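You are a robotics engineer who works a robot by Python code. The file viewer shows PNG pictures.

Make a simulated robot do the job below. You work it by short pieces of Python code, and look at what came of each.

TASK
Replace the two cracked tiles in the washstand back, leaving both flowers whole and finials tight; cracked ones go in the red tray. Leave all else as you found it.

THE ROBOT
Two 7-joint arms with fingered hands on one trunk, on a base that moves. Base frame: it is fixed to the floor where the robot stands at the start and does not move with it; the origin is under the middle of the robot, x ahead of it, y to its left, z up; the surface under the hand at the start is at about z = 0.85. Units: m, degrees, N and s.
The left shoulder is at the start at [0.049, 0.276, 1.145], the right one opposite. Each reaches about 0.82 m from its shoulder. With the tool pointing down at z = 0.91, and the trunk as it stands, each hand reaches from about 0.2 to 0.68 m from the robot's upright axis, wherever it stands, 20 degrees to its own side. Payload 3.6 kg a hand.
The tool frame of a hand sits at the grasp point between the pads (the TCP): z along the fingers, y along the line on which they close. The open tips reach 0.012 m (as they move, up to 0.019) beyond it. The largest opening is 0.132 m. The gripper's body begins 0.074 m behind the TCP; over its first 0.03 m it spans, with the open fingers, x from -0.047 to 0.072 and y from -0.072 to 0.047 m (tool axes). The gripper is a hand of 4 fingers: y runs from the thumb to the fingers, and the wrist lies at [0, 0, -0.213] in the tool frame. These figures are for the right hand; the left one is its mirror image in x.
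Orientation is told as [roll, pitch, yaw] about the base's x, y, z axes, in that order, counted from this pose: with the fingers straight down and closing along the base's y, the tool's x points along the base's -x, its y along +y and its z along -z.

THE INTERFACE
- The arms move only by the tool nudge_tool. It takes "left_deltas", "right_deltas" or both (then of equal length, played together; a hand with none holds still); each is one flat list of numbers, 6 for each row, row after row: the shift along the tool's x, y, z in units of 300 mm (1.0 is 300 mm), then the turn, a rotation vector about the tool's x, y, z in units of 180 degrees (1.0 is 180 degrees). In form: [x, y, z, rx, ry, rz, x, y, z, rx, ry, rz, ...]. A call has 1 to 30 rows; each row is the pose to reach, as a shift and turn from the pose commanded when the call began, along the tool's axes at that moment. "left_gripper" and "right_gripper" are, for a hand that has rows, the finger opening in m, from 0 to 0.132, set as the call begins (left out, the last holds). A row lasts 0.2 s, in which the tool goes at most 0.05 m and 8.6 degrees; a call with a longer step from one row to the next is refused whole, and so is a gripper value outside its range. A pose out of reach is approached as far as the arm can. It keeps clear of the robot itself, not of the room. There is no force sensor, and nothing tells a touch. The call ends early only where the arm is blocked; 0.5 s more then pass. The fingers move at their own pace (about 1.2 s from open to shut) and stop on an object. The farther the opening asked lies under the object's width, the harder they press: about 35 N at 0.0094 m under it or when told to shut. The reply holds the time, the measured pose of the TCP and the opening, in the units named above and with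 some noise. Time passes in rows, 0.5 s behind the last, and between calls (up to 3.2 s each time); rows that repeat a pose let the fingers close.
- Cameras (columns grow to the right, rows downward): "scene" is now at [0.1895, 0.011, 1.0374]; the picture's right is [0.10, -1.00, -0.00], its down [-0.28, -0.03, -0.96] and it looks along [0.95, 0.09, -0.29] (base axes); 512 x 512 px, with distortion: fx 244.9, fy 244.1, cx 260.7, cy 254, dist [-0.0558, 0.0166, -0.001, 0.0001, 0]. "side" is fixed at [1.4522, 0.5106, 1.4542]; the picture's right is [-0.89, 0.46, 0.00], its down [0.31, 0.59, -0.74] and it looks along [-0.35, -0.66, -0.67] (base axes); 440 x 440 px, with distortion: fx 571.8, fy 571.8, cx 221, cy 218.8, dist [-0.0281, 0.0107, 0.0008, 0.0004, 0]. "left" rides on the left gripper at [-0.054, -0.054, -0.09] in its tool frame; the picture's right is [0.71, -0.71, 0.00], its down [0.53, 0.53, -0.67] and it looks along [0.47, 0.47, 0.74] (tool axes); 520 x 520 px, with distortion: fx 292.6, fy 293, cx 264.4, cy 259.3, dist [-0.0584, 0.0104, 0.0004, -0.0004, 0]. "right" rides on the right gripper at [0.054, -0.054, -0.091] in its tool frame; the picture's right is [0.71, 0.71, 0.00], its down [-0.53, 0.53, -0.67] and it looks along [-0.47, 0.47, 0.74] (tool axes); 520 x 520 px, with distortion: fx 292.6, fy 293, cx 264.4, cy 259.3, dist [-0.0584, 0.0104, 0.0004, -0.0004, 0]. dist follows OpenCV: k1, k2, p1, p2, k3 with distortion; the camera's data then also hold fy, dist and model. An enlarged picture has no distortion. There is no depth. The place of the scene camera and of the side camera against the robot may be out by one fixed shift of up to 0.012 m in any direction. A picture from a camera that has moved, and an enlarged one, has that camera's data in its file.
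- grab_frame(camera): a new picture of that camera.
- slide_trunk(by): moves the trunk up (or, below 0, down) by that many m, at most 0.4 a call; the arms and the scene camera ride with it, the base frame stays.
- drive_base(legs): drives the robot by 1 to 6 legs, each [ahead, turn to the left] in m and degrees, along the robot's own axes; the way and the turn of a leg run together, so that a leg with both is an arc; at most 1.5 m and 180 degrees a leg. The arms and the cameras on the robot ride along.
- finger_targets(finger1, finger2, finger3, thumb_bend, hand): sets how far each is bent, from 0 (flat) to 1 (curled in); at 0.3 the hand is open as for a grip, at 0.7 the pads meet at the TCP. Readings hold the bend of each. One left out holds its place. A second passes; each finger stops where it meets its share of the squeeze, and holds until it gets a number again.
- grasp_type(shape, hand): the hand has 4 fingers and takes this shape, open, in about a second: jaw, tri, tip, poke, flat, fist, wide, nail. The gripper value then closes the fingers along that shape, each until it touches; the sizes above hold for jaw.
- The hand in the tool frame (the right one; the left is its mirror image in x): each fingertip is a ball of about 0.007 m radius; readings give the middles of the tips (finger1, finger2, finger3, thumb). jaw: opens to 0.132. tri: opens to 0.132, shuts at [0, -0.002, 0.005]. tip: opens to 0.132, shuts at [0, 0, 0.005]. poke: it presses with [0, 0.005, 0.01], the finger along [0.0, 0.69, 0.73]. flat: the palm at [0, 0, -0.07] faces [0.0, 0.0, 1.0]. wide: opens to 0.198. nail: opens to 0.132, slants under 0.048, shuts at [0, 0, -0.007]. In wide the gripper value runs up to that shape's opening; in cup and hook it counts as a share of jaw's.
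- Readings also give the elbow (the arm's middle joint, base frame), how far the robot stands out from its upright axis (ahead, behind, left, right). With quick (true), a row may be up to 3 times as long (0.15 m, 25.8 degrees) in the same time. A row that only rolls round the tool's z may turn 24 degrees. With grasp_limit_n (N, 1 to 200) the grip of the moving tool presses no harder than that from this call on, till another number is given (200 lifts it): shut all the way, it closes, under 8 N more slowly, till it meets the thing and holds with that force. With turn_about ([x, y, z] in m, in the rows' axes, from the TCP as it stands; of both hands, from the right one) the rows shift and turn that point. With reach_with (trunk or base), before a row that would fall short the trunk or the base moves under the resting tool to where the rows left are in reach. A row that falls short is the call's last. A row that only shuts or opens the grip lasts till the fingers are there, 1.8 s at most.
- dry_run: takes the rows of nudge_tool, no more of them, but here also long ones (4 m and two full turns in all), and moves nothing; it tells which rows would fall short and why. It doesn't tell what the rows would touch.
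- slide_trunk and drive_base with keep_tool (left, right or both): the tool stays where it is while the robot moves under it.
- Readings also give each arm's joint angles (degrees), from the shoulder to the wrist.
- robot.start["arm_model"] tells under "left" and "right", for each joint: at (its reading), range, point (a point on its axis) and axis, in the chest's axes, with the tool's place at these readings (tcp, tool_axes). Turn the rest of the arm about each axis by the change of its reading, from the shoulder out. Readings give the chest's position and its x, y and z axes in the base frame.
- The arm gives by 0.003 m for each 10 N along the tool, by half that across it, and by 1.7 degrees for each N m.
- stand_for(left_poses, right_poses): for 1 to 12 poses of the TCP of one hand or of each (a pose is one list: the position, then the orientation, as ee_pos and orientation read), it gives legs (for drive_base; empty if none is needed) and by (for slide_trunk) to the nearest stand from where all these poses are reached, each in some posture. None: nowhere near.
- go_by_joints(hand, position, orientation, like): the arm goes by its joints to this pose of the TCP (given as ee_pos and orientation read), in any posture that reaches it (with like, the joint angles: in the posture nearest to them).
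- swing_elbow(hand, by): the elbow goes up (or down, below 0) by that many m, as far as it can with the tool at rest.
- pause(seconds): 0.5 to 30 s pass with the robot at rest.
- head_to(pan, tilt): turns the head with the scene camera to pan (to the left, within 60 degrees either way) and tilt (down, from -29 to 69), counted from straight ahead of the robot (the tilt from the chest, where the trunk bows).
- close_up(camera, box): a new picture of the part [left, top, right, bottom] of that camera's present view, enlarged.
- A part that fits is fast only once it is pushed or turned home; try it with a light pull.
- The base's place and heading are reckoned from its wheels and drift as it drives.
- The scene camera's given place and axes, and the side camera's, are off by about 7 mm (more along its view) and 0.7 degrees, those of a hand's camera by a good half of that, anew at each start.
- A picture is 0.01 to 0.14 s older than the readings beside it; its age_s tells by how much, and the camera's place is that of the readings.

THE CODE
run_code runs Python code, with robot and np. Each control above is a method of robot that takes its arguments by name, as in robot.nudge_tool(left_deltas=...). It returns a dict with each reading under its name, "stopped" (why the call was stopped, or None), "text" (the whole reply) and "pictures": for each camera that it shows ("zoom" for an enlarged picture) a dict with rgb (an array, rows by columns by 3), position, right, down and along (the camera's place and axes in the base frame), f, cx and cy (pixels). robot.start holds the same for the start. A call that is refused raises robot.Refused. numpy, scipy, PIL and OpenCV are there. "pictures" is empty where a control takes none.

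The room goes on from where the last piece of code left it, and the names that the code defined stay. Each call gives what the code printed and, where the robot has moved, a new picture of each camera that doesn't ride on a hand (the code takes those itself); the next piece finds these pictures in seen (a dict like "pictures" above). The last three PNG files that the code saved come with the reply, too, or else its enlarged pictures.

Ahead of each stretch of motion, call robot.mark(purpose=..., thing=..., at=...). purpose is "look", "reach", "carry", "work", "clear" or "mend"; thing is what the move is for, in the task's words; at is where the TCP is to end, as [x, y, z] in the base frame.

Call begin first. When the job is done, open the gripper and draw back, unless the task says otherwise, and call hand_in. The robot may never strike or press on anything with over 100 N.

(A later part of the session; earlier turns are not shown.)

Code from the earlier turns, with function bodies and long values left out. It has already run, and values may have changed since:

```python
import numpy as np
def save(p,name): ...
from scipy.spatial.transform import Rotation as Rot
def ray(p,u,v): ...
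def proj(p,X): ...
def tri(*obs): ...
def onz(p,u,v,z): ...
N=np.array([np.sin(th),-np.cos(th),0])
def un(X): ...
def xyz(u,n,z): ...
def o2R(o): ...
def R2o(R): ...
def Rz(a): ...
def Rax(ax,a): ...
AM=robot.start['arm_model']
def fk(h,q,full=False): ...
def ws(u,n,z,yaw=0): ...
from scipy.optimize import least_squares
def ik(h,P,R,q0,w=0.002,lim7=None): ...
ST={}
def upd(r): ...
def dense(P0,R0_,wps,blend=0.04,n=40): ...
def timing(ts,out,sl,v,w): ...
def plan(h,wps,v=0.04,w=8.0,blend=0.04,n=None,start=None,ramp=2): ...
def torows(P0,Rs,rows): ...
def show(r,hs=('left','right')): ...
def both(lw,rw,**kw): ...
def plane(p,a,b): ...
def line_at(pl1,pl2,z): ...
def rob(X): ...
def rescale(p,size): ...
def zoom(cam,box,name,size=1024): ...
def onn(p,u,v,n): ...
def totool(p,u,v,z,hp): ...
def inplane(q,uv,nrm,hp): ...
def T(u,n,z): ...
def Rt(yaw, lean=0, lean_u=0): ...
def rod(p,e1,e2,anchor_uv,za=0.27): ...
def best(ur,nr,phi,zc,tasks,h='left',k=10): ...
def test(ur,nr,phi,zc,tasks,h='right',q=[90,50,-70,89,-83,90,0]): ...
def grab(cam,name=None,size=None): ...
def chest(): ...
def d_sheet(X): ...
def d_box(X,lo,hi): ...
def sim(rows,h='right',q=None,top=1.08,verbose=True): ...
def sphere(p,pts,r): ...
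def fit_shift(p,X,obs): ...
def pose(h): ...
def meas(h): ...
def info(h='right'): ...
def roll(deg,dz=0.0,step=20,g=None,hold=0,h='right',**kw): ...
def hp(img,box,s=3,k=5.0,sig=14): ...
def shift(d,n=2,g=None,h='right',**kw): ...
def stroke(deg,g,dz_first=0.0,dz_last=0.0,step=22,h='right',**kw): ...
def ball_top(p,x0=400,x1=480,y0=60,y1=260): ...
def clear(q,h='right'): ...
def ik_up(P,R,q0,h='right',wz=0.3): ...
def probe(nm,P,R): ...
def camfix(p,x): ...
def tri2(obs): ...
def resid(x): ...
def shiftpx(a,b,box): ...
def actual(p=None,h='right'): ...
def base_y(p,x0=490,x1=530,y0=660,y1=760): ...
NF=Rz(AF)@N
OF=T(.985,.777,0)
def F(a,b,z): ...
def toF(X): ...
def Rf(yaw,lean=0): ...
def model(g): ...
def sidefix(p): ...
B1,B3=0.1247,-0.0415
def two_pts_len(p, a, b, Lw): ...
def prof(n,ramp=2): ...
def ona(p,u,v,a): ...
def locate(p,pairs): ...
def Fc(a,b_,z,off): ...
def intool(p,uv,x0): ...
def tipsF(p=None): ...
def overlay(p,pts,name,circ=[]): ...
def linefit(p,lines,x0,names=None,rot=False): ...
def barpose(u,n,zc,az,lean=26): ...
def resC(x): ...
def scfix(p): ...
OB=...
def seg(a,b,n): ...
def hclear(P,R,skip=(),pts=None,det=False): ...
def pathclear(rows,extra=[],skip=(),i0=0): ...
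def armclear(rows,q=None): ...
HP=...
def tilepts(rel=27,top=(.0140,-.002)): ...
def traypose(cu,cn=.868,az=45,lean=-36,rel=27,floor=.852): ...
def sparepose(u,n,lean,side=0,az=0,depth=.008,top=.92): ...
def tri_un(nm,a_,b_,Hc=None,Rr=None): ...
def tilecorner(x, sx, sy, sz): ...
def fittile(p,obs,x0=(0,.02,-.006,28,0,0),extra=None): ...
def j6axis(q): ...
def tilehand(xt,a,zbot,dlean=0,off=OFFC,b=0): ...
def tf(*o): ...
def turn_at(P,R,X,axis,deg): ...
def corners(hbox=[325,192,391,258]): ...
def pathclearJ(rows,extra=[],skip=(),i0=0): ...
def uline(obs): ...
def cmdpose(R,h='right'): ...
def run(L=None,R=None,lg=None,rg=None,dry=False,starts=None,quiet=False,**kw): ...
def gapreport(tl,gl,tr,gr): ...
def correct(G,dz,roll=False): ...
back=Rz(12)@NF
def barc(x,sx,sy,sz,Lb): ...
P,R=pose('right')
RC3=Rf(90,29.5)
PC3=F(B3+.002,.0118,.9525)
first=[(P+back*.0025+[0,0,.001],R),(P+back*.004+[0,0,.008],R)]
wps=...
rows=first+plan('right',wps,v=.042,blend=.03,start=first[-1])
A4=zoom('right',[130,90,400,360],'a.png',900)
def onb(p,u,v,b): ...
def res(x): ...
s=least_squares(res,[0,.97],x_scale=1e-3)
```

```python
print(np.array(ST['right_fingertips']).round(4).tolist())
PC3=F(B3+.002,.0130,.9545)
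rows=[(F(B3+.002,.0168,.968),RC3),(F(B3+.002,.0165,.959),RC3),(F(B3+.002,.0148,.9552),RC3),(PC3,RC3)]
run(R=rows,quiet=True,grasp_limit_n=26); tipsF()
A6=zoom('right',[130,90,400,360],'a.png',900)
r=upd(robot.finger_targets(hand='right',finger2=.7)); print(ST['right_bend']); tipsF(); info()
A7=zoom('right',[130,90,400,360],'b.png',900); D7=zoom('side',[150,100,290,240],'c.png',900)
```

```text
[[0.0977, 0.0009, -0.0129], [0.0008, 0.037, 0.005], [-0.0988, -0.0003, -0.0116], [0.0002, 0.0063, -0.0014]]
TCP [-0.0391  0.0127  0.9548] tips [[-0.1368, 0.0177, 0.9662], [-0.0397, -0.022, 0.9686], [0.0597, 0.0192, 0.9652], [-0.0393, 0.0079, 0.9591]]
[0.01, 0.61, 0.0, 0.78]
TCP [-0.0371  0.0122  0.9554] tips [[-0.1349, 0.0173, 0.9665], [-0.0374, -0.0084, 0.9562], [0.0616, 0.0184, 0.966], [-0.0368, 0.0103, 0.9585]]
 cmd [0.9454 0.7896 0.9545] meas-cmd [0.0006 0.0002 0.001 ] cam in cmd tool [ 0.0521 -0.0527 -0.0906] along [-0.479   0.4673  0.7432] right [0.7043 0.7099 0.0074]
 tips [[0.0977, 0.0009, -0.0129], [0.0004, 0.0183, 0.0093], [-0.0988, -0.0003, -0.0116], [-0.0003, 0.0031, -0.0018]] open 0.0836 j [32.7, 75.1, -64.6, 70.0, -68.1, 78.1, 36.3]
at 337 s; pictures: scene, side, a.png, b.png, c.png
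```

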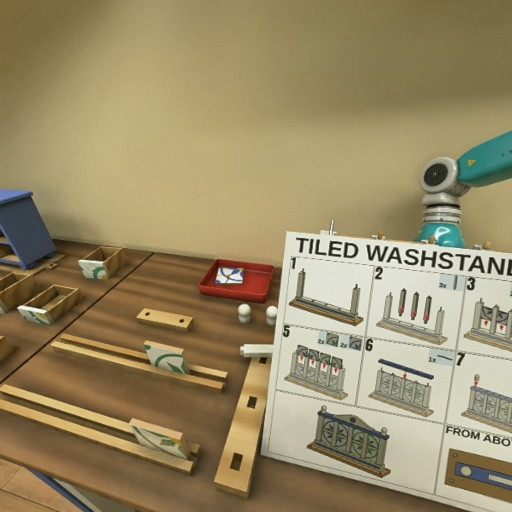

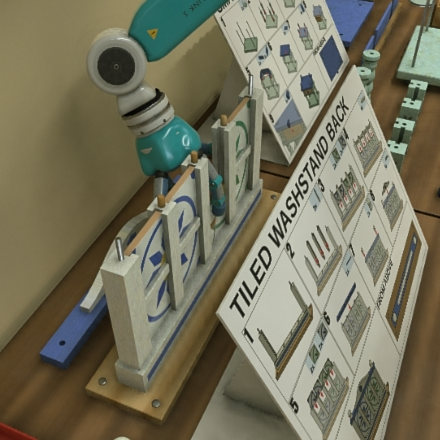

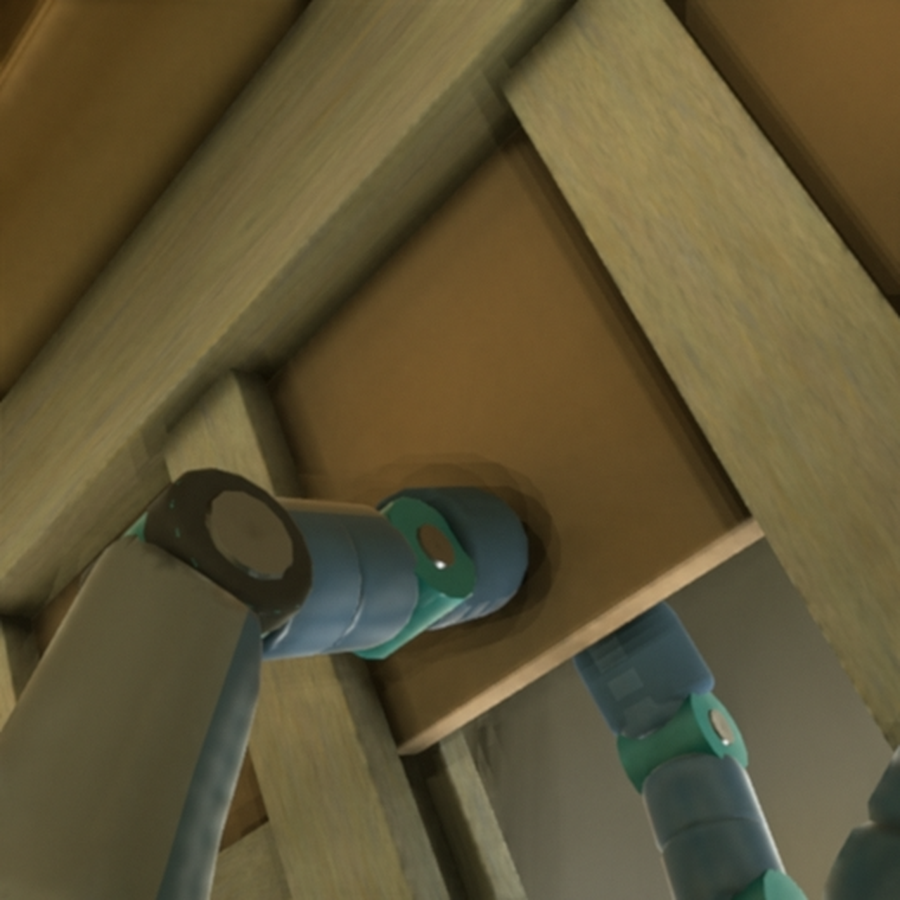

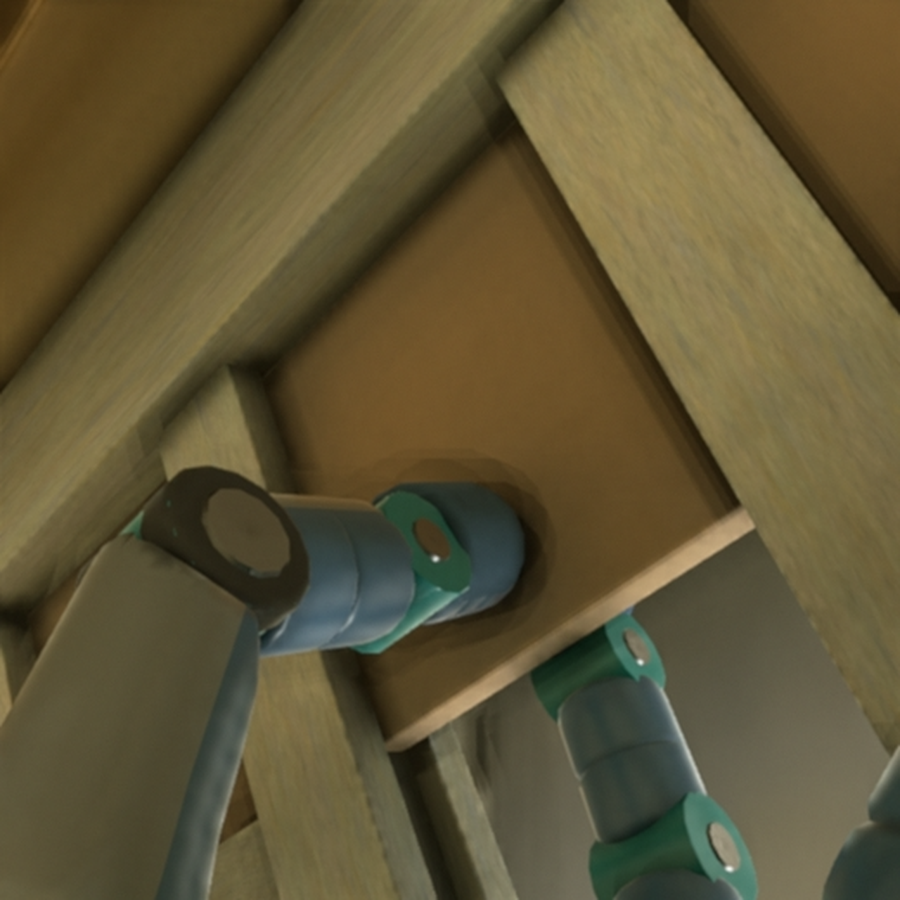

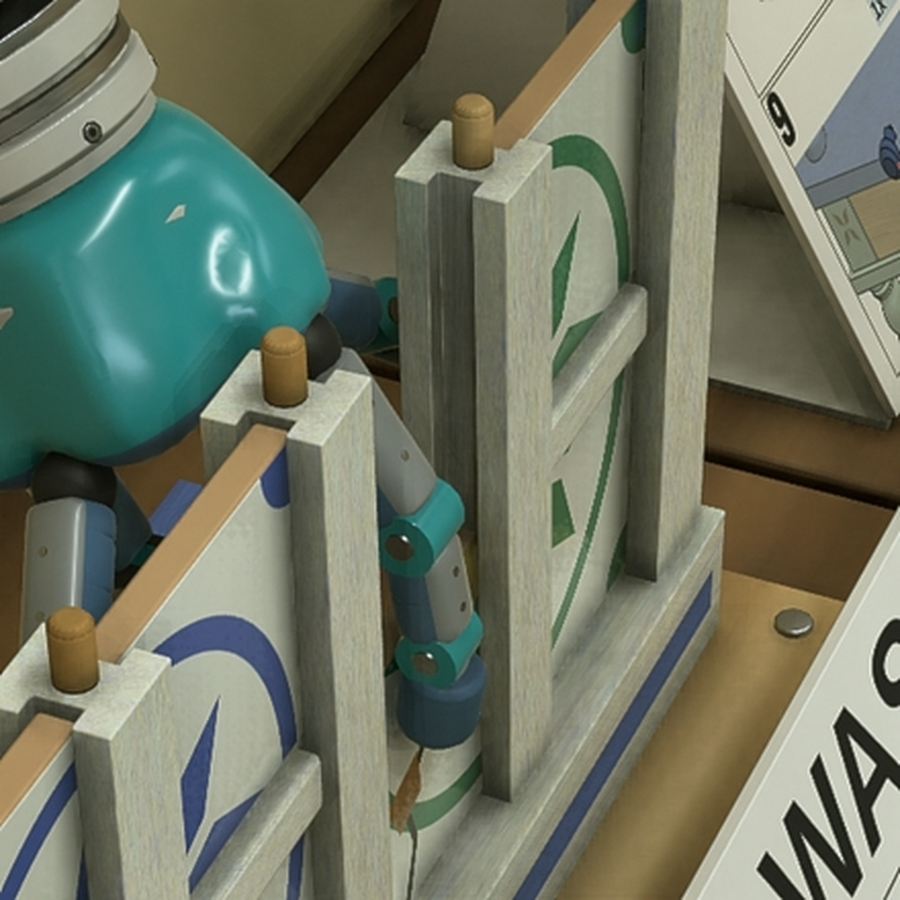

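```python
robot.mark(purpose='carry',thing='cracked green tile',at=[float(x) for x in traypose(1.335)[0]])
P,R=pose('right'); Pf=P-.0013*NF
rows=[(Pf+[0,0,z],R) for z in (0,.003,.010,.020,.032,.046,.058,.065)]
run(R=rows,quiet=True); tipsF(); info()
A8=zoom('right',[130,90,400,360],'a.png',900); D8=zoom('side',[150,100,290,240],'b.png',900)
```

```text
TCP [-0.0384  0.0103  1.0179] tips [[-0.1362, 0.0155, 1.0289], [-0.0376, -0.0097, 1.0185], [0.0603, 0.0166, 1.0286], [-0.0379, 0.0077, 1.0249]]
 cmd [0.9454 0.7883 1.0195] meas-cmd [ 0.0015  0.0004 -0.0014] cam in cmd tool [ 0.0534 -0.0534 -0.0881] along [-0.4791  0.467   0.7431] right [0.7045 0.7098 0.0081]
 tips [[0.0977, 0.0009, -0.0129], [-0.0007, 0.0178, 0.0093], [-0.0988, -0.0003, -0.0116], [-0.0005, 0.0057, -0.0048]] open 0.0837 j [34.4, 83.7, -62.3, 80.0, -65.5, 81.4, 40.7]
at 339 s; pictures: scene, side, a.png, b.png
```

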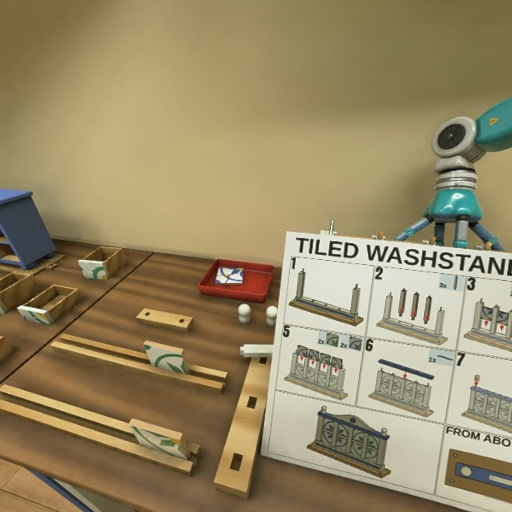

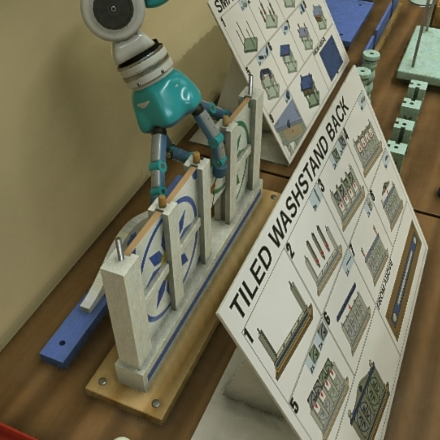

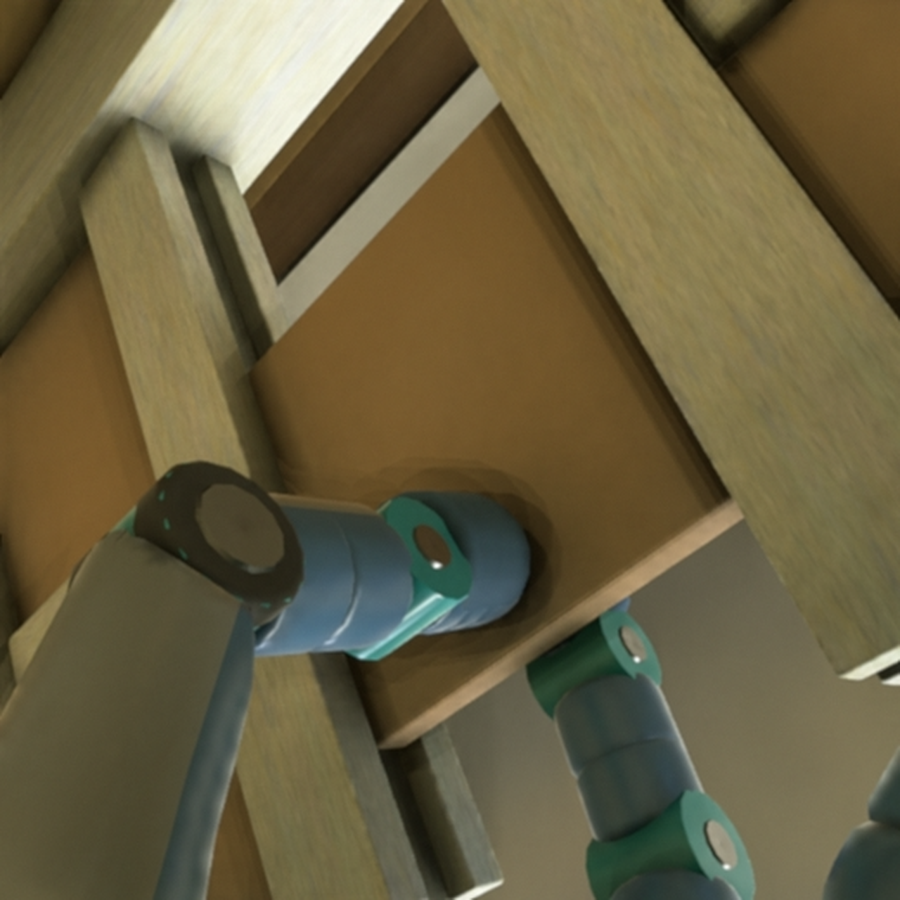

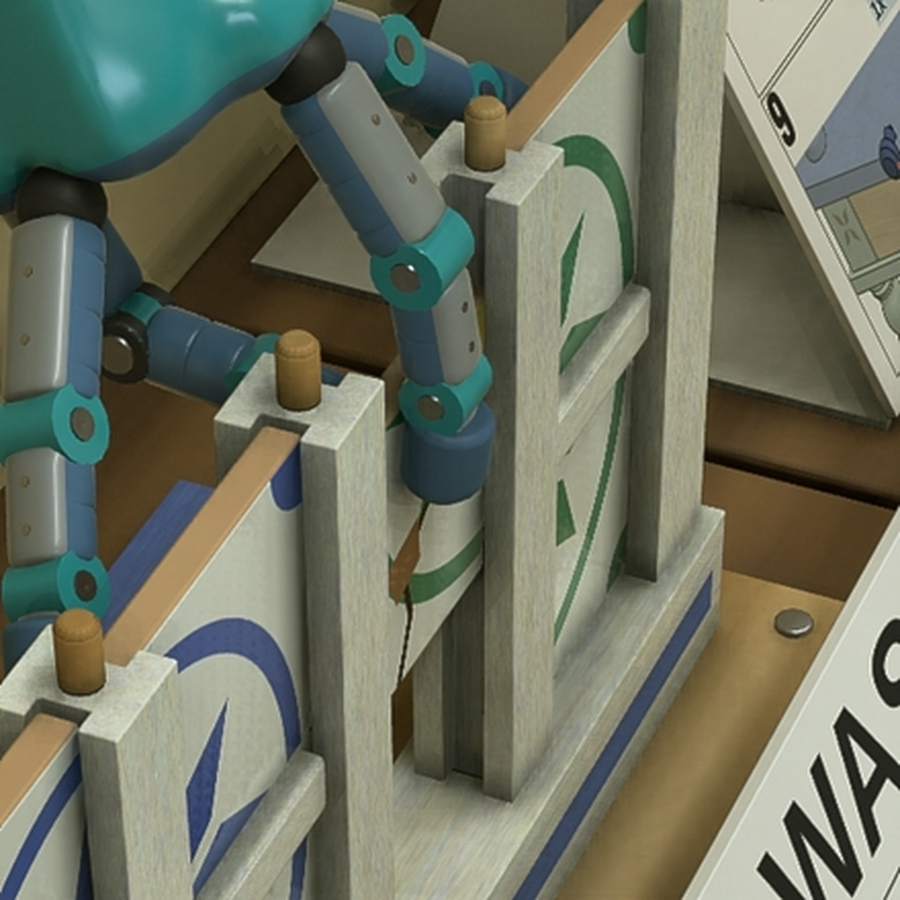

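```python
P,R=pose('right')
rows=[(P+[0,0,z],R) for z in (.008,.024,.044,.064,.084,.104,.124,.140,.148)]
run(R=rows,quiet=True); tipsF(); info()
A9=zoom('right',[130,90,400,360],'a.png',900); D9=zoom('side',[130,30,310,210],'b.png',900); H9=zoom('scene',[405,145,505,245],'c.png',900)
```

```text
TCP [-0.039   0.0117  1.1649] tips [[-0.1367, 0.0168, 1.1761], [-0.0382, -0.0084, 1.1655], [0.0598, 0.018, 1.1753], [-0.0385, 0.009, 1.1718]]
 cmd [0.9454 0.7883 1.1675] meas-cmd [-0.001  -0.0008 -0.0025] cam in cmd tool [ 0.054  -0.0551 -0.0879] along [-0.4791  0.4668  0.7433] right [0.7032 0.7109 0.0066]
 tips [[0.0977, 0.0009, -0.0129], [-0.0007, 0.0178, 0.0093], [-0.0988, -0.0003, -0.0116], [-0.0005, 0.0057, -0.0048]] open 0.0837 j [41.8, 97.4, -55.6, 89.7, -58.0, 94.7, 46.7]
at 342 s; pictures: scene, side, a.png, b.png, c.png
```

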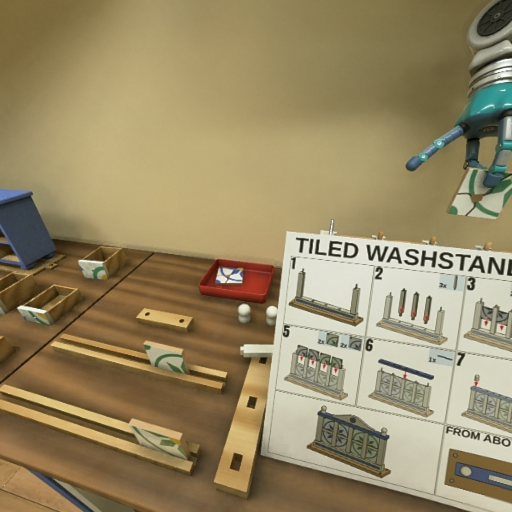

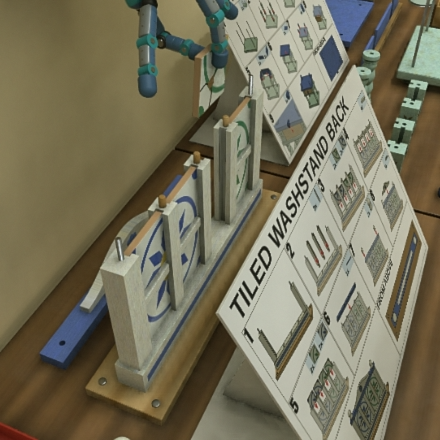

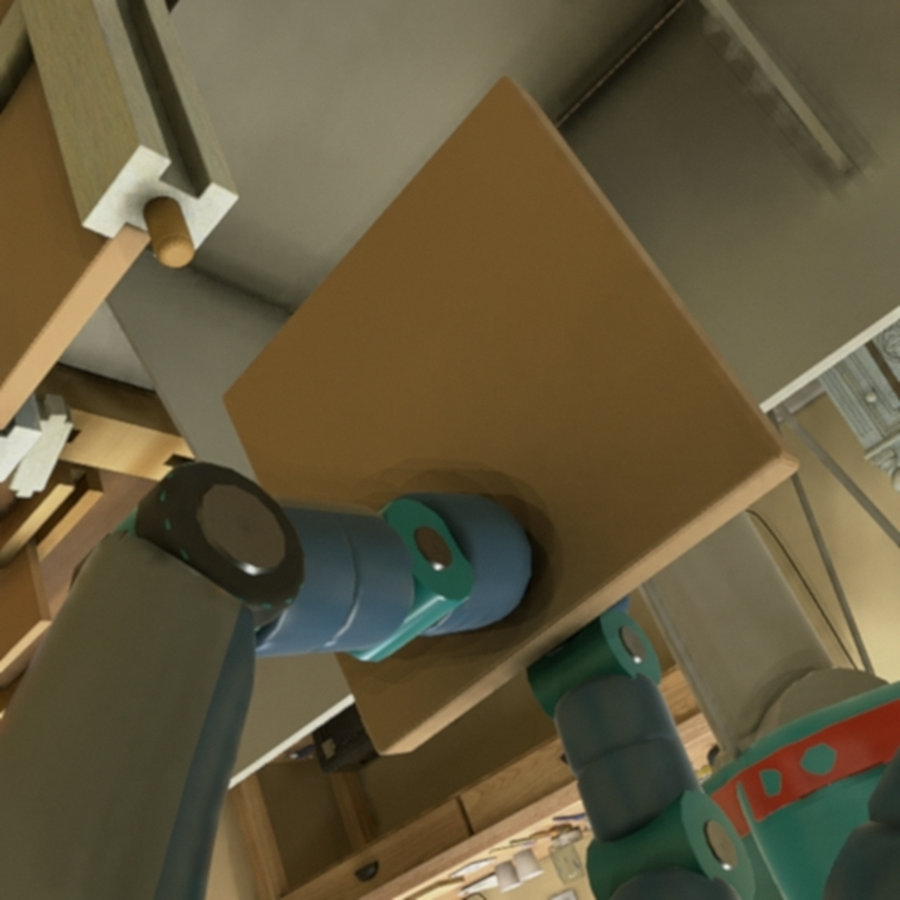

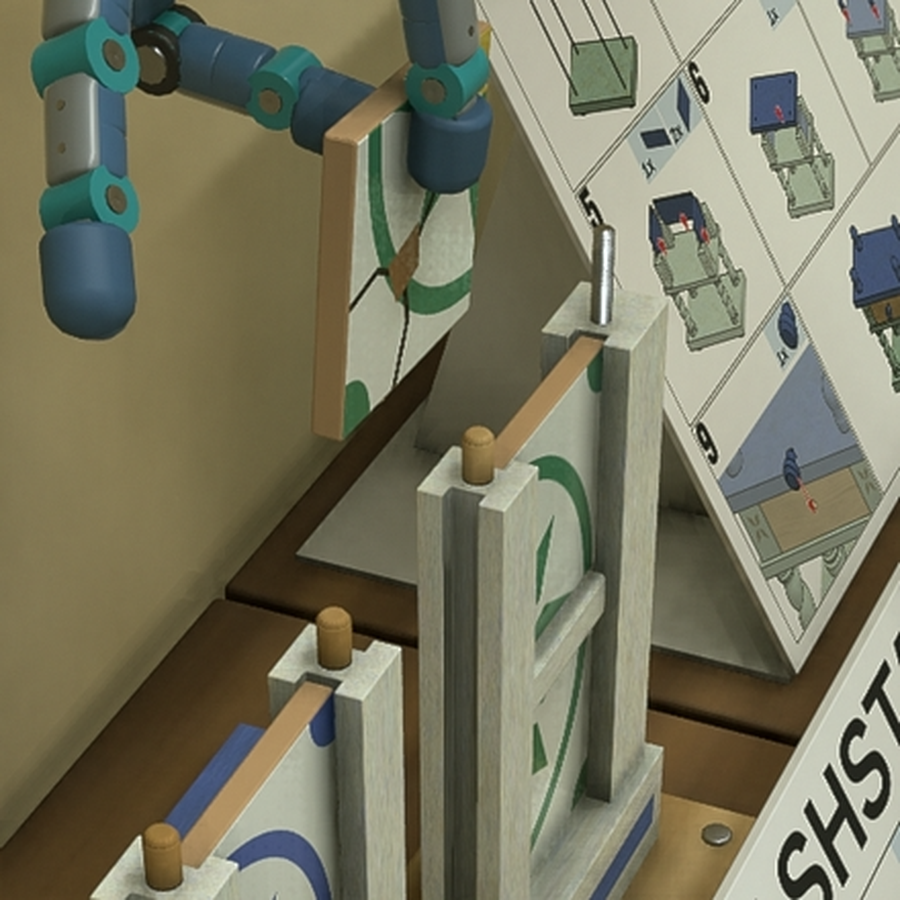

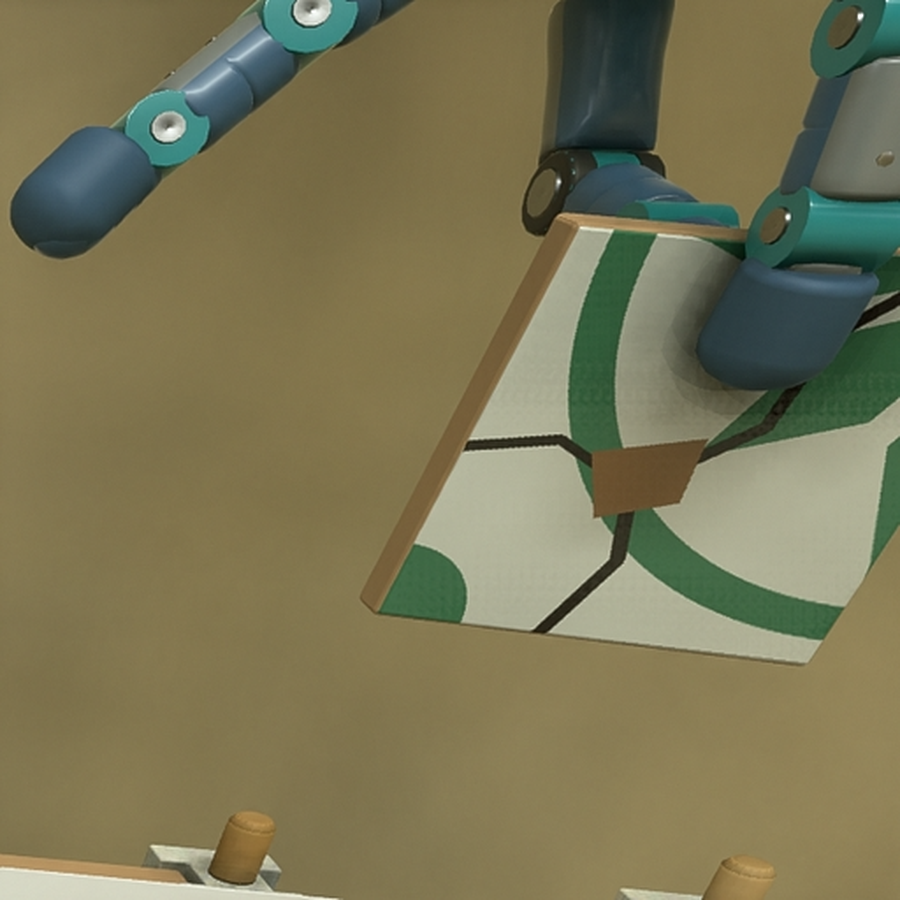

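```python
XG=fittile(A9,[((1,-1,1),(503,76)),((-1,-1,1),(223,399)),((1,-1,0),(783,455)),((-1,-1,0),(380,754)),((1,1,0),(800,466)),((-1,1,0),(409,752))])
Ht=zoom('scene',[190,230,290,330],'a.png',1000); Hts=scfix(Ht)
```

```text
tile in tool [ 2.7 18.7 -3.9] angles [32.8  -2.54 -1.77] res 2.2
at 342 s; pictures: a.png
```

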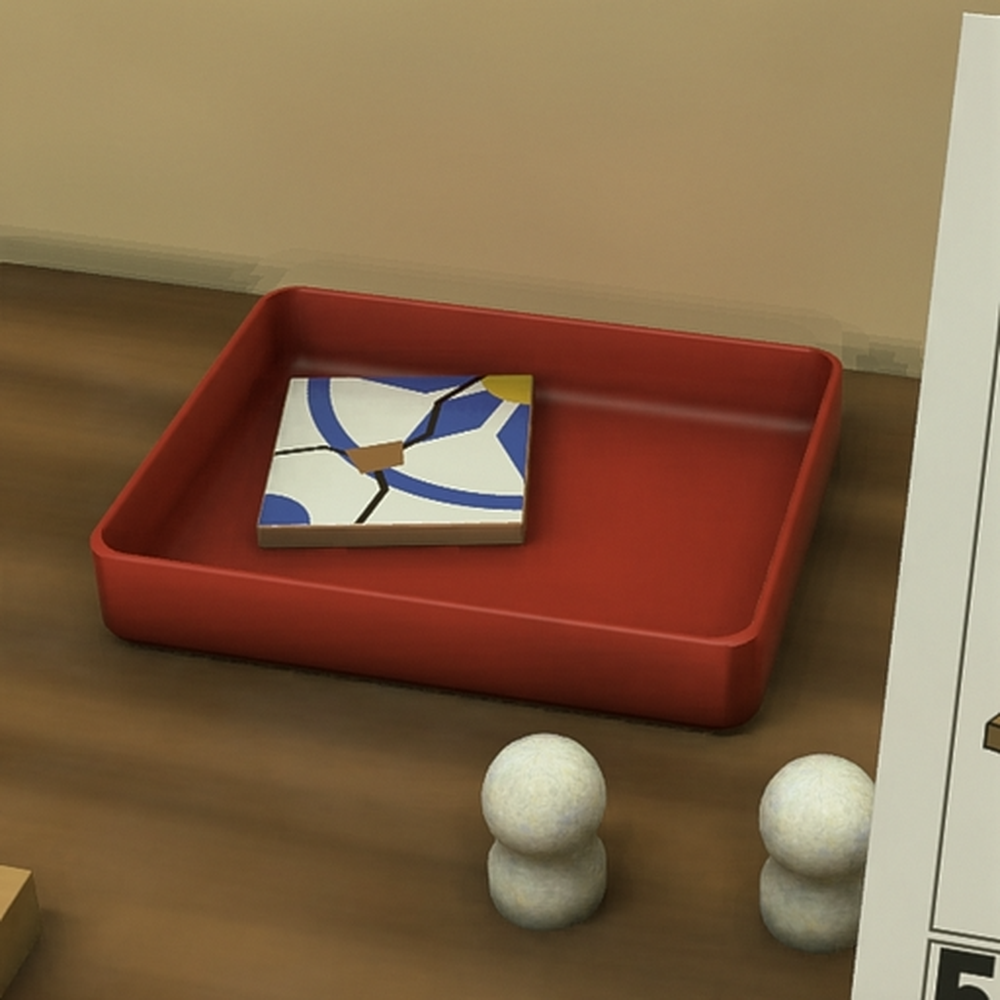

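```python
for uv in [(290,378),(533,375),(524,522),(258,527)]: print('blue',un(onz(Hts,*uv,.8595)))
for uv in [(275,290),(835,352),(752,640),(97,545)]: print('rim',un(onz(Hts,*uv,.872)))
TC=[tilecorner(XG,sx,sy,sz) for sx in(-1,1) for sy in(-1,1) for sz in(0,1)]
def traypose2(cu,cn,az,lean,zb=.855):
    R=Rz(az)@Rt(90,lean); d=Rz(az)@N
    bot=np.mean([R@tilecorner(XG,sx,1,1) for sx in(-1,1)],0)
    P=T(cu,cn,0)+d*.034-bot; P[2]=zb-min((R@x)[2] for x in TC); return P,R
HP2=[(x,r_) for x,r_ in HP]+[(np.array([0,.005,-.004]),.008),(np.array([0,.018,.009]),.008)]
for az in (0,15,30,45):
  for lean in (-25,-32,-38):
    Pt,Rr=traypose2(1.316,.875,az,lean)
    c0,Rc=chest(); q,e,ea=ik('right',Rc.T@(Pt-c0),Rc.T@Rr,[54,36,-75,55,-120,40,63])
    print(az,lean,un(Pt),'q',np.round(q),round(e,4),clear(q)[0],hclear(Pt,Rr,pts=HP2,det=True),'f2 z',round((Pt+Rr@np.array([0,.018,.009]))[2],3))
```

```text
blue [1.4305 0.9057 0.8595]
blue [1.363  0.9226 0.8595]
blue [1.3457 0.8553 0.8595]
blue [1.4131 0.8378 0.8595]
rim [1.444  0.9312 0.872 ]
rim [1.2774 0.9348 0.872 ]
rim [1.2745 0.8072 0.872 ]
rim [1.4423 0.8068 0.872 ]
0 -25 [1.315  0.8717 0.9   ] q [  61.   19.  -80.   27. -123.   53.   79.] 0.0 0.024 {'trayF': 0.028} f2 z 0.884
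0 -32 [1.315  0.8666 0.8949] q [  60.   20.  -86.   35. -132.   53.   93.] 0.0 0.011 {'trayF': 0.018} f2 z 0.878
0 -38 [1.315  0.8627 0.8901] q [  59.   19.  -91.   37. -139.   54.  103.] 0.0 -0.006 {'trayF': 0.01, 'trayL': 0.027, 'crack': 0.029} f2 z 0.872
15 -25 [1.3142 0.8721 0.9   ] q [  58.   27.  -80.   40. -124.   49.   70.] 0.0 0.038 {'trayF': 0.03, 'trayR': 0.028} f2 z 0.884
15 -32 [1.3128 0.8671 0.8949] q [  58.   29.  -86.   48. -136.   48.   86.] 0.0 0.026 {'trayF': 0.02, 'trayR': 0.023} f2 z 0.878
15 -38 [1.3118 0.8634 0.8901] q [  57.   29.  -90.   51. -146.   48.   98.] 0.0 0.012 {'trayF': 0.011, 'trayR': 0.02} f2 z 0.872
30 -25 [1.3135 0.8726 0.9   ] q [  56.   31.  -78.   45. -122.   44.   54.] 0.0 0.046 {'trayF': 0.03, 'trayR': 0.021, 'wall': 0.022} f2 z 0.884
30 -32 [1.3109 0.8682 0.8949] q [  55.   34.  -82.   53. -137.   40.   71.] 0.0 0.036 {'trayF': 0.023, 'trayR': 0.014} f2 z 0.878
30 -38 [1.309  0.8649 0.8901] q [  53.   35.  -85.   57. -150.   40.   84.] 0.0 0.024 {'trayF': 0.015, 'trayR': 0.009, 'frame': 0.026} f2 z 0.872
45 -25 [1.3129 0.8734 0.9   ] q [  54.   33.  -73.   46. -116.   40.   31.] 0.0 0.05 {'trayF': 0.028, 'trayR': 0.016, 'wall': 0.01} f2 z 0.884
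45 -32 [1.3093 0.8698 0.8949] q [  52.   37.  -77.   54. -130.   33.   47.] 0.0 0.044 {'trayF': 0.023, 'trayR': 0.008, 'frame': 0.012, 'wall': 0.014} f2 z 0.878
45 -38 [1.3066 0.867  0.8901] q [  49.   38.  -77.   58. -146.   30.   61.] 0.0 0.032 {'trayF': 0.019, 'trayR': 0.002, 'frame': -0.004, 'wall': 0.017} f2 z 0.872
at 342 s; pictures: none, as the robot has not moved
```

```python
P,R=pose('right')
Pt,Rtr=traypose2(1.328,.872,22,-33,zb=.862); print(un(Pt))
tp=[(x,.002) for x in TC]
wps=[(T(1.12,.785,1.172),Rf(90,26)),(T(1.30,.80,1.16),Rz(10)@Rt(90,14)),(T(1.335,.84,1.02),Rz(20)@Rt(90,-8)),(Pt+[0,0,.05],Rz(22)@Rt(90,-26)),(Pt+[0,0,.012],Rtr)]
rows=plan('right',wps,v=.032,w=6,blend=.04)
print(len(rows),armclear(rows),pathclear(rows,extra=tp)); q=sim(rows); run(R=rows,dry=True)
c0,Rc=chest()
def swing(q,P,R,dz):
    m=AM['right']; z0=(fk('right',q,True)[2][3]@Rc.T+c0)[2]
    def f(x):
        p,Rq,pts=fk('right',x,True); return np.concatenate([(p-Rc.T@(P-c0))*30,Rot.from_matrix(Rq@(Rc.T@R).T).as_rotvec()*6,[10*((pts[3]@Rc.T+c0)[2]-z0-dz)]])
    return least_squares(f,q).x
for dz in (.02,.04,.06):
    q2=swing(np.array(ST['right_joint angles']),P,R,dz); print(dz,np.round(q2),armclear(rows,q=q2))
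```

```text
[1.3236 0.864  0.9011]
22 ((0.037, 21), np.float64(0.0), array([  59.,   32.,  -87.,   54., -137.,   46.,   83.])) {'frame': (0.021, 8), 'wall': (0.016, 0), 'trayB': (0.008, 21), 'crack': (0.013, 21), 'trayR': (0.028, 21)}
end q [  59.   32.  -87.   54. -137.   46.   83.] elbow [1.0469 0.6852 1.2475] {'reach': (-0.0, 21), 'ang': (-0.0, 21), 'jmargin': (15.325, 7), 'fore-sheet': (0.032, 21), 'fore-wall': (0.02, 0), 'fore-frame': (0.035, 21), 'cam-wall': (0.037, 0)}
22 rows: every row is in reach
0.02 [ 62.  99. -80.  90. -55.  91.  44.] ((0.042, 21), np.float64(0.0), array([  67.,   31., -105.,   54., -127.,   40.,   91.]))
0.04 [  83.   98. -106.   89.  -52.   88.   41.] ((0.044, 21), np.float64(0.0), array([  75.,   27., -127.,   54., -116.,   31.,  101.]))
0.06 [ 101.   96. -129.   89.  -47.   84.   38.] ((0.042, 21), np.float64(0.0), array([  81.,   20., -147.,   53., -103.,   21.,  108.]))
at 342 s; pictures: scene, side
```

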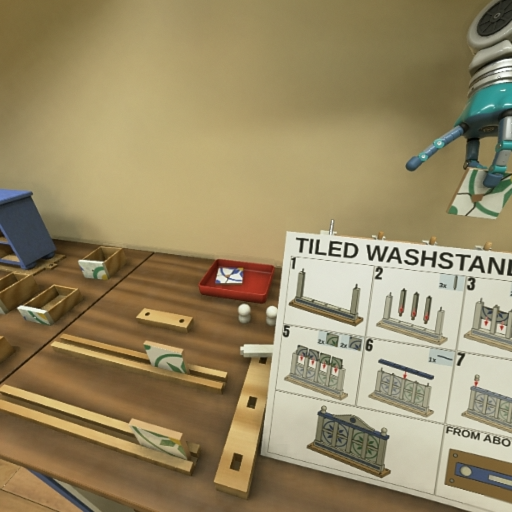

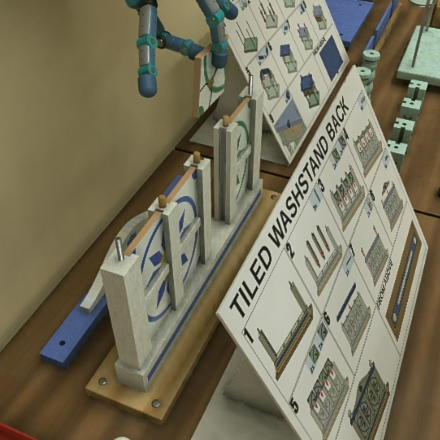

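```python
robot.mark(purpose='carry',thing='cracked green tile',at=[float(x) for x in Pt])
run(R=rows,quiet=True); info(); print(clear(ST['right_joint angles']))
A10=zoom('right',[110,50,430,370],'a.png',900); H10=zoom('scene',[190,220,290,320],'b.png',1000)
```

```text
cmd [1.3236 0.864  0.9131] meas-cmd [-0.001   0.0001  0.001 ] cam in cmd tool [ 0.0546 -0.0546 -0.0909] along [-0.4761  0.4685  0.7442] right [0.7036 0.7106 0.0029]
 tips [[0.0977, 0.0009, -0.0129], [-0.0007, 0.0178, 0.0093], [-0.0988, -0.0003, -0.0116], [-0.0005, 0.0057, -0.0048]] open 0.0837 j [57.9, 32.9, -83.9, 55.6, -138.9, 47.6, 82.2]
(np.float64(0.038), array([1.04, 0.69, 1.24]))
at 347 s; pictures: scene, side, a.png, b.png
```

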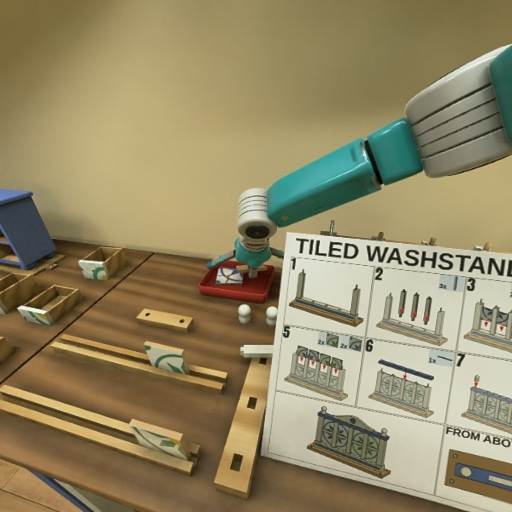

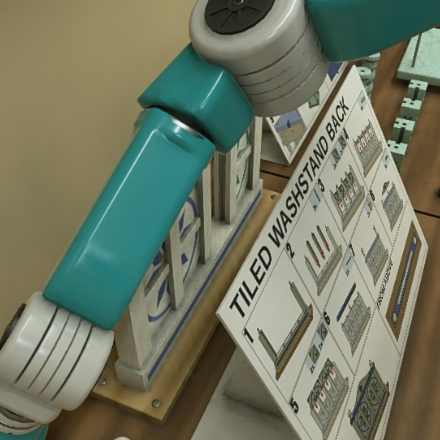

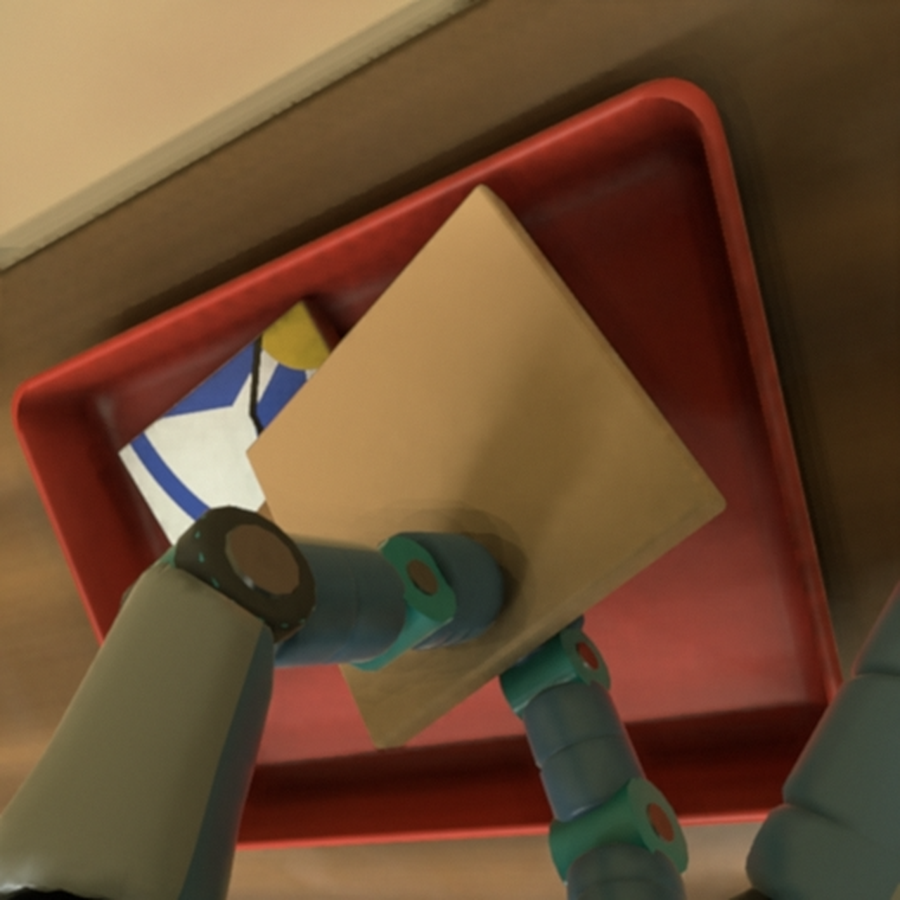

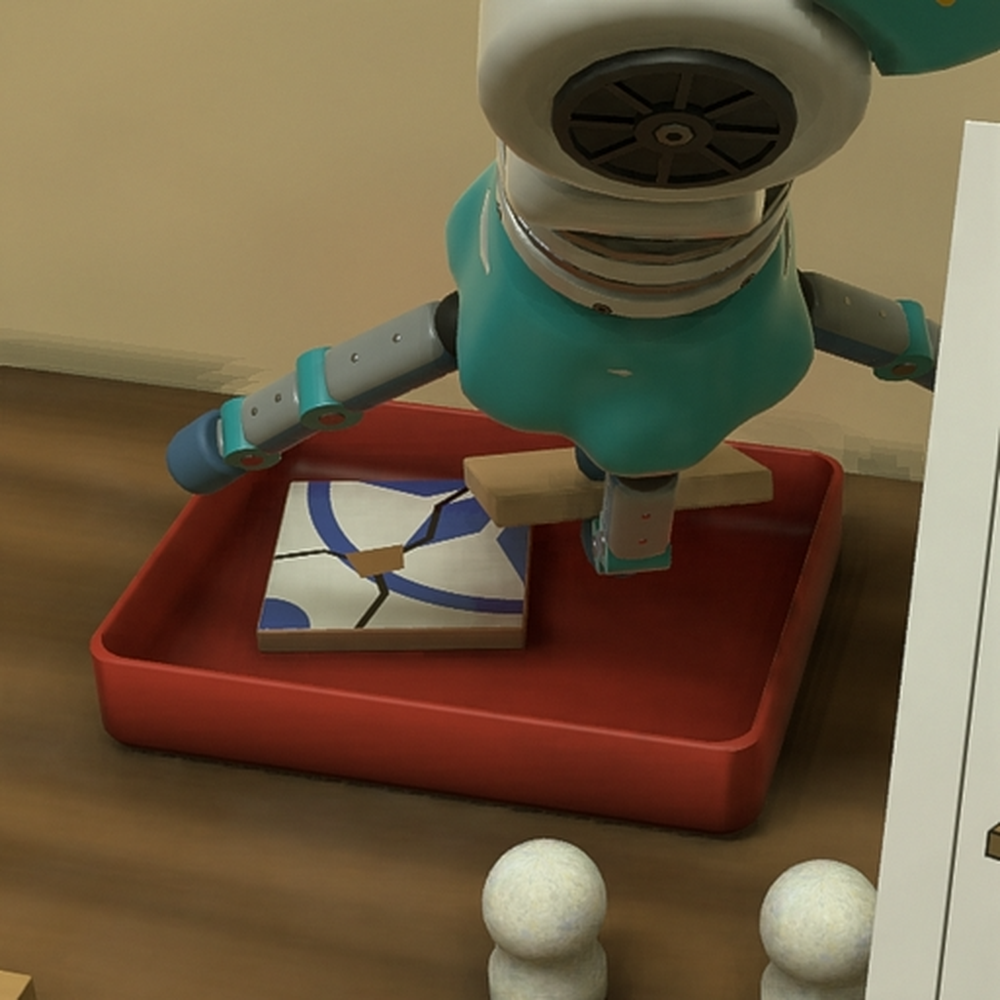

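```python
XG2=fittile(A10,[((1,-1,1),(480,184)),((-1,-1,1),(246,452)),((1,-1,0),(713,497)),((-1,-1,0),(375,745))],x0=XG)
Pa,Ra=actual(A10)
cs={c:un(Pa+Ra@tilecorner(XG2,*c)) for c in [(1,1,1),(-1,1,1),(1,1,0),(-1,1,0)]}
for c in cs: print(c,cs[c])
dz=min(cs[(-1,1,1)][2]-.8597,cs[(1,1,1)][2]-.853); print(dz)
dz=min(dz,.018)
P,R=pose('right')
run(R=[(P+[0,0,-dz*t],R) for t in (.4,.8,1)],quiet=True)
r=upd(robot.finger_targets(hand='right',finger2=.47)); print(ST['right_bend'],r['stopped'])
A11=zoom('right',[110,50,430,370],'a.png',900); H11=zoom('scene',[190,220,290,320],'b.png',1000)
```

```text
tile in tool [ 2.8 18.9 -3.3] angles [32.84 -2.91 -1.4 ] res 1.5
(1, 1, 1) [1.3096 0.9185 0.8741]
(-1, 1, 1) [1.3719 0.8898 0.8763]
(1, 1, 0) [1.2825 0.862  0.9019]
(-1, 1, 0) [1.3447 0.8332 0.9041]
0.01657010488930133
[0.01, 0.42, 0.0, 0.77] None
at 349 s; pictures: scene, side, a.png, b.png
```

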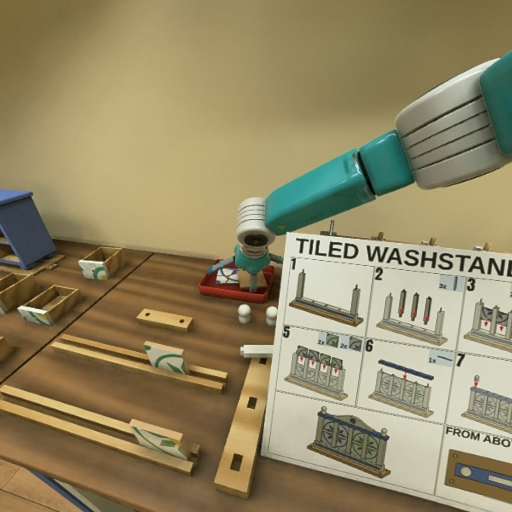

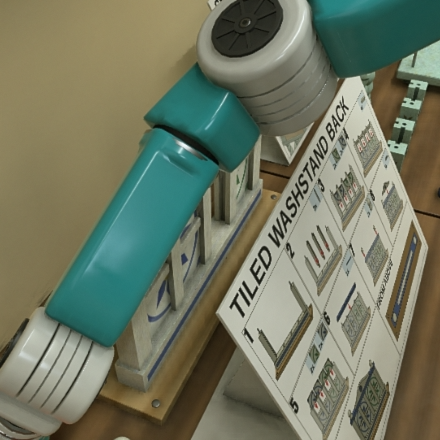

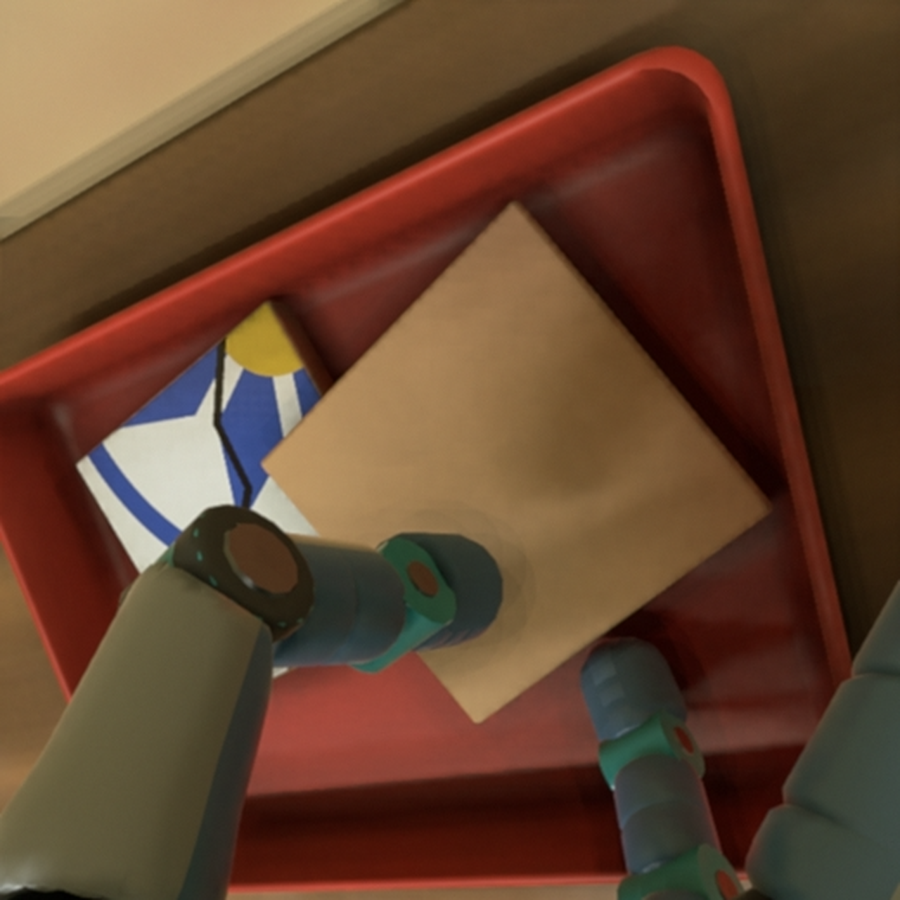

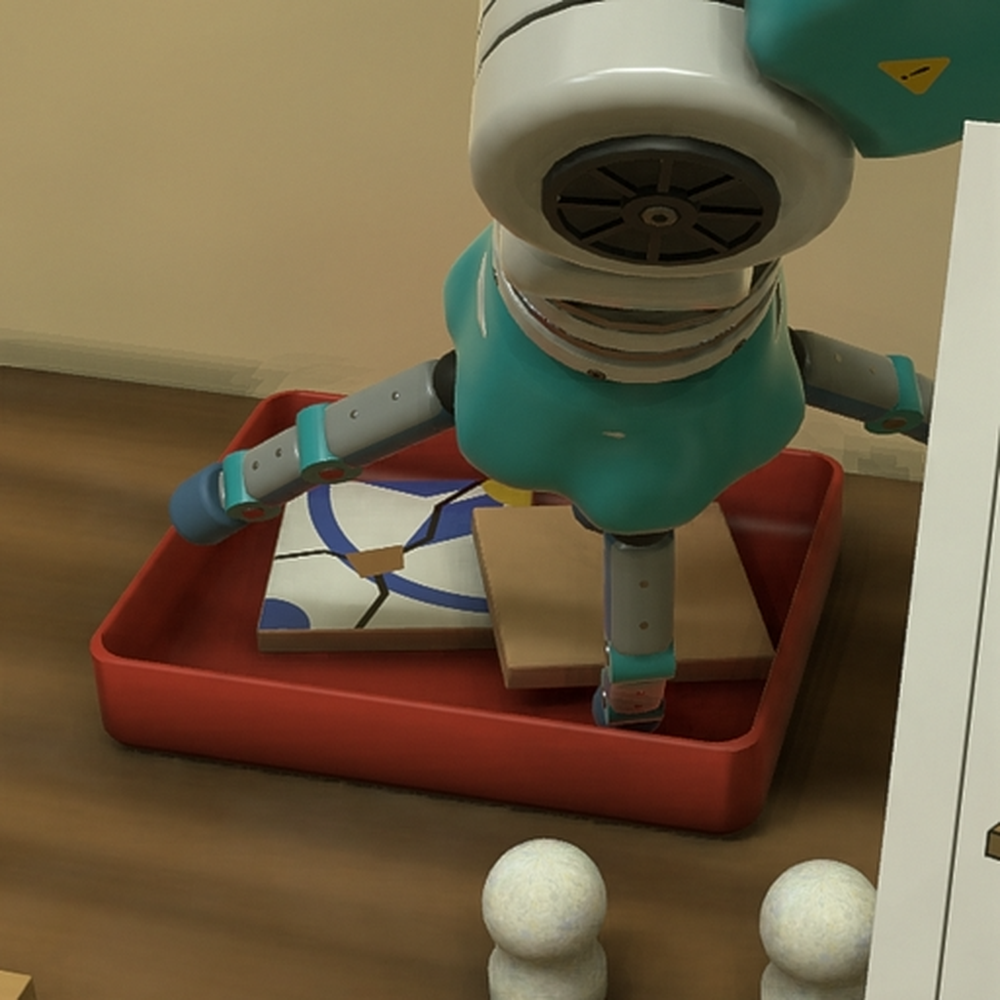

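```python
Hg=zoom('scene',[115,400,215,500],'a.png',1000); Hgs=scfix(Hg)
OB['crack']=([1.28,.83,.84],[1.43,.925,.868]); OB['bar']=([1.212,.63,.87],[1.286,.655,.892])
P,R=pose('right')
for side in (0,-6,-10):
  for lean in (14,20):
    Ps,Rs=sparepose(1.340,.475,lean,side=side)
    wps=[(P+[0,0,.045]-.003*N,R),(T(1.335,.78,.975),Rz(15)@Rt(90,-15)),(T(1.345,.60,.975),Rt(90,lean*.6,side)),(Ps+[0,0,.05]+.004*N,Rs),(Ps+[0,0,.018]+.004*N,Rs)]
    rows=plan('right',wps,v=.04,w=7,blend=.035)
    print(side,lean,len(rows),armclear(rows+[(Ps,Rs)]),pathclear(rows,i0=2,skip=('green',)))
```

```text
0 14 14 ((0.023, 14), np.float64(0.0), array([  54.,   19.,  -79.,   78., -108.,   69.,  112.])) {'sheet': (np.float64(0.026), 9)}
0 20 14 ((0.013, 14), np.float64(0.0), array([  52.,   20.,  -76.,   75., -103.,   69.,  105.])) {'sheet': (np.float64(0.026), 9)}
-6 14 14 ((0.028, 14), np.float64(0.0), array([  56.,   16.,  -78.,   72., -104.,   74.,  110.])) {'sheet': (np.float64(0.027), 9)}
-6 20 14 ((0.02, 14), np.float64(0.0), array([  54.,   16.,  -75.,   69., -100.,   74.,  104.])) {'sheet': (np.float64(0.027), 9)}
-10 14 14 ((0.033, 14), np.float64(0.0), array([  57.,   13.,  -78.,   67., -102.,   78.,  108.])) {'sheet': (np.float64(0.028), 9)}
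-10 20 15 ((0.025, 15), np.float64(0.0), array([ 55.,  13., -75.,  64., -98.,  78., 103.])) {'sheet': (np.float64(0.028), 10)}
at 349 s; pictures: a.png
```

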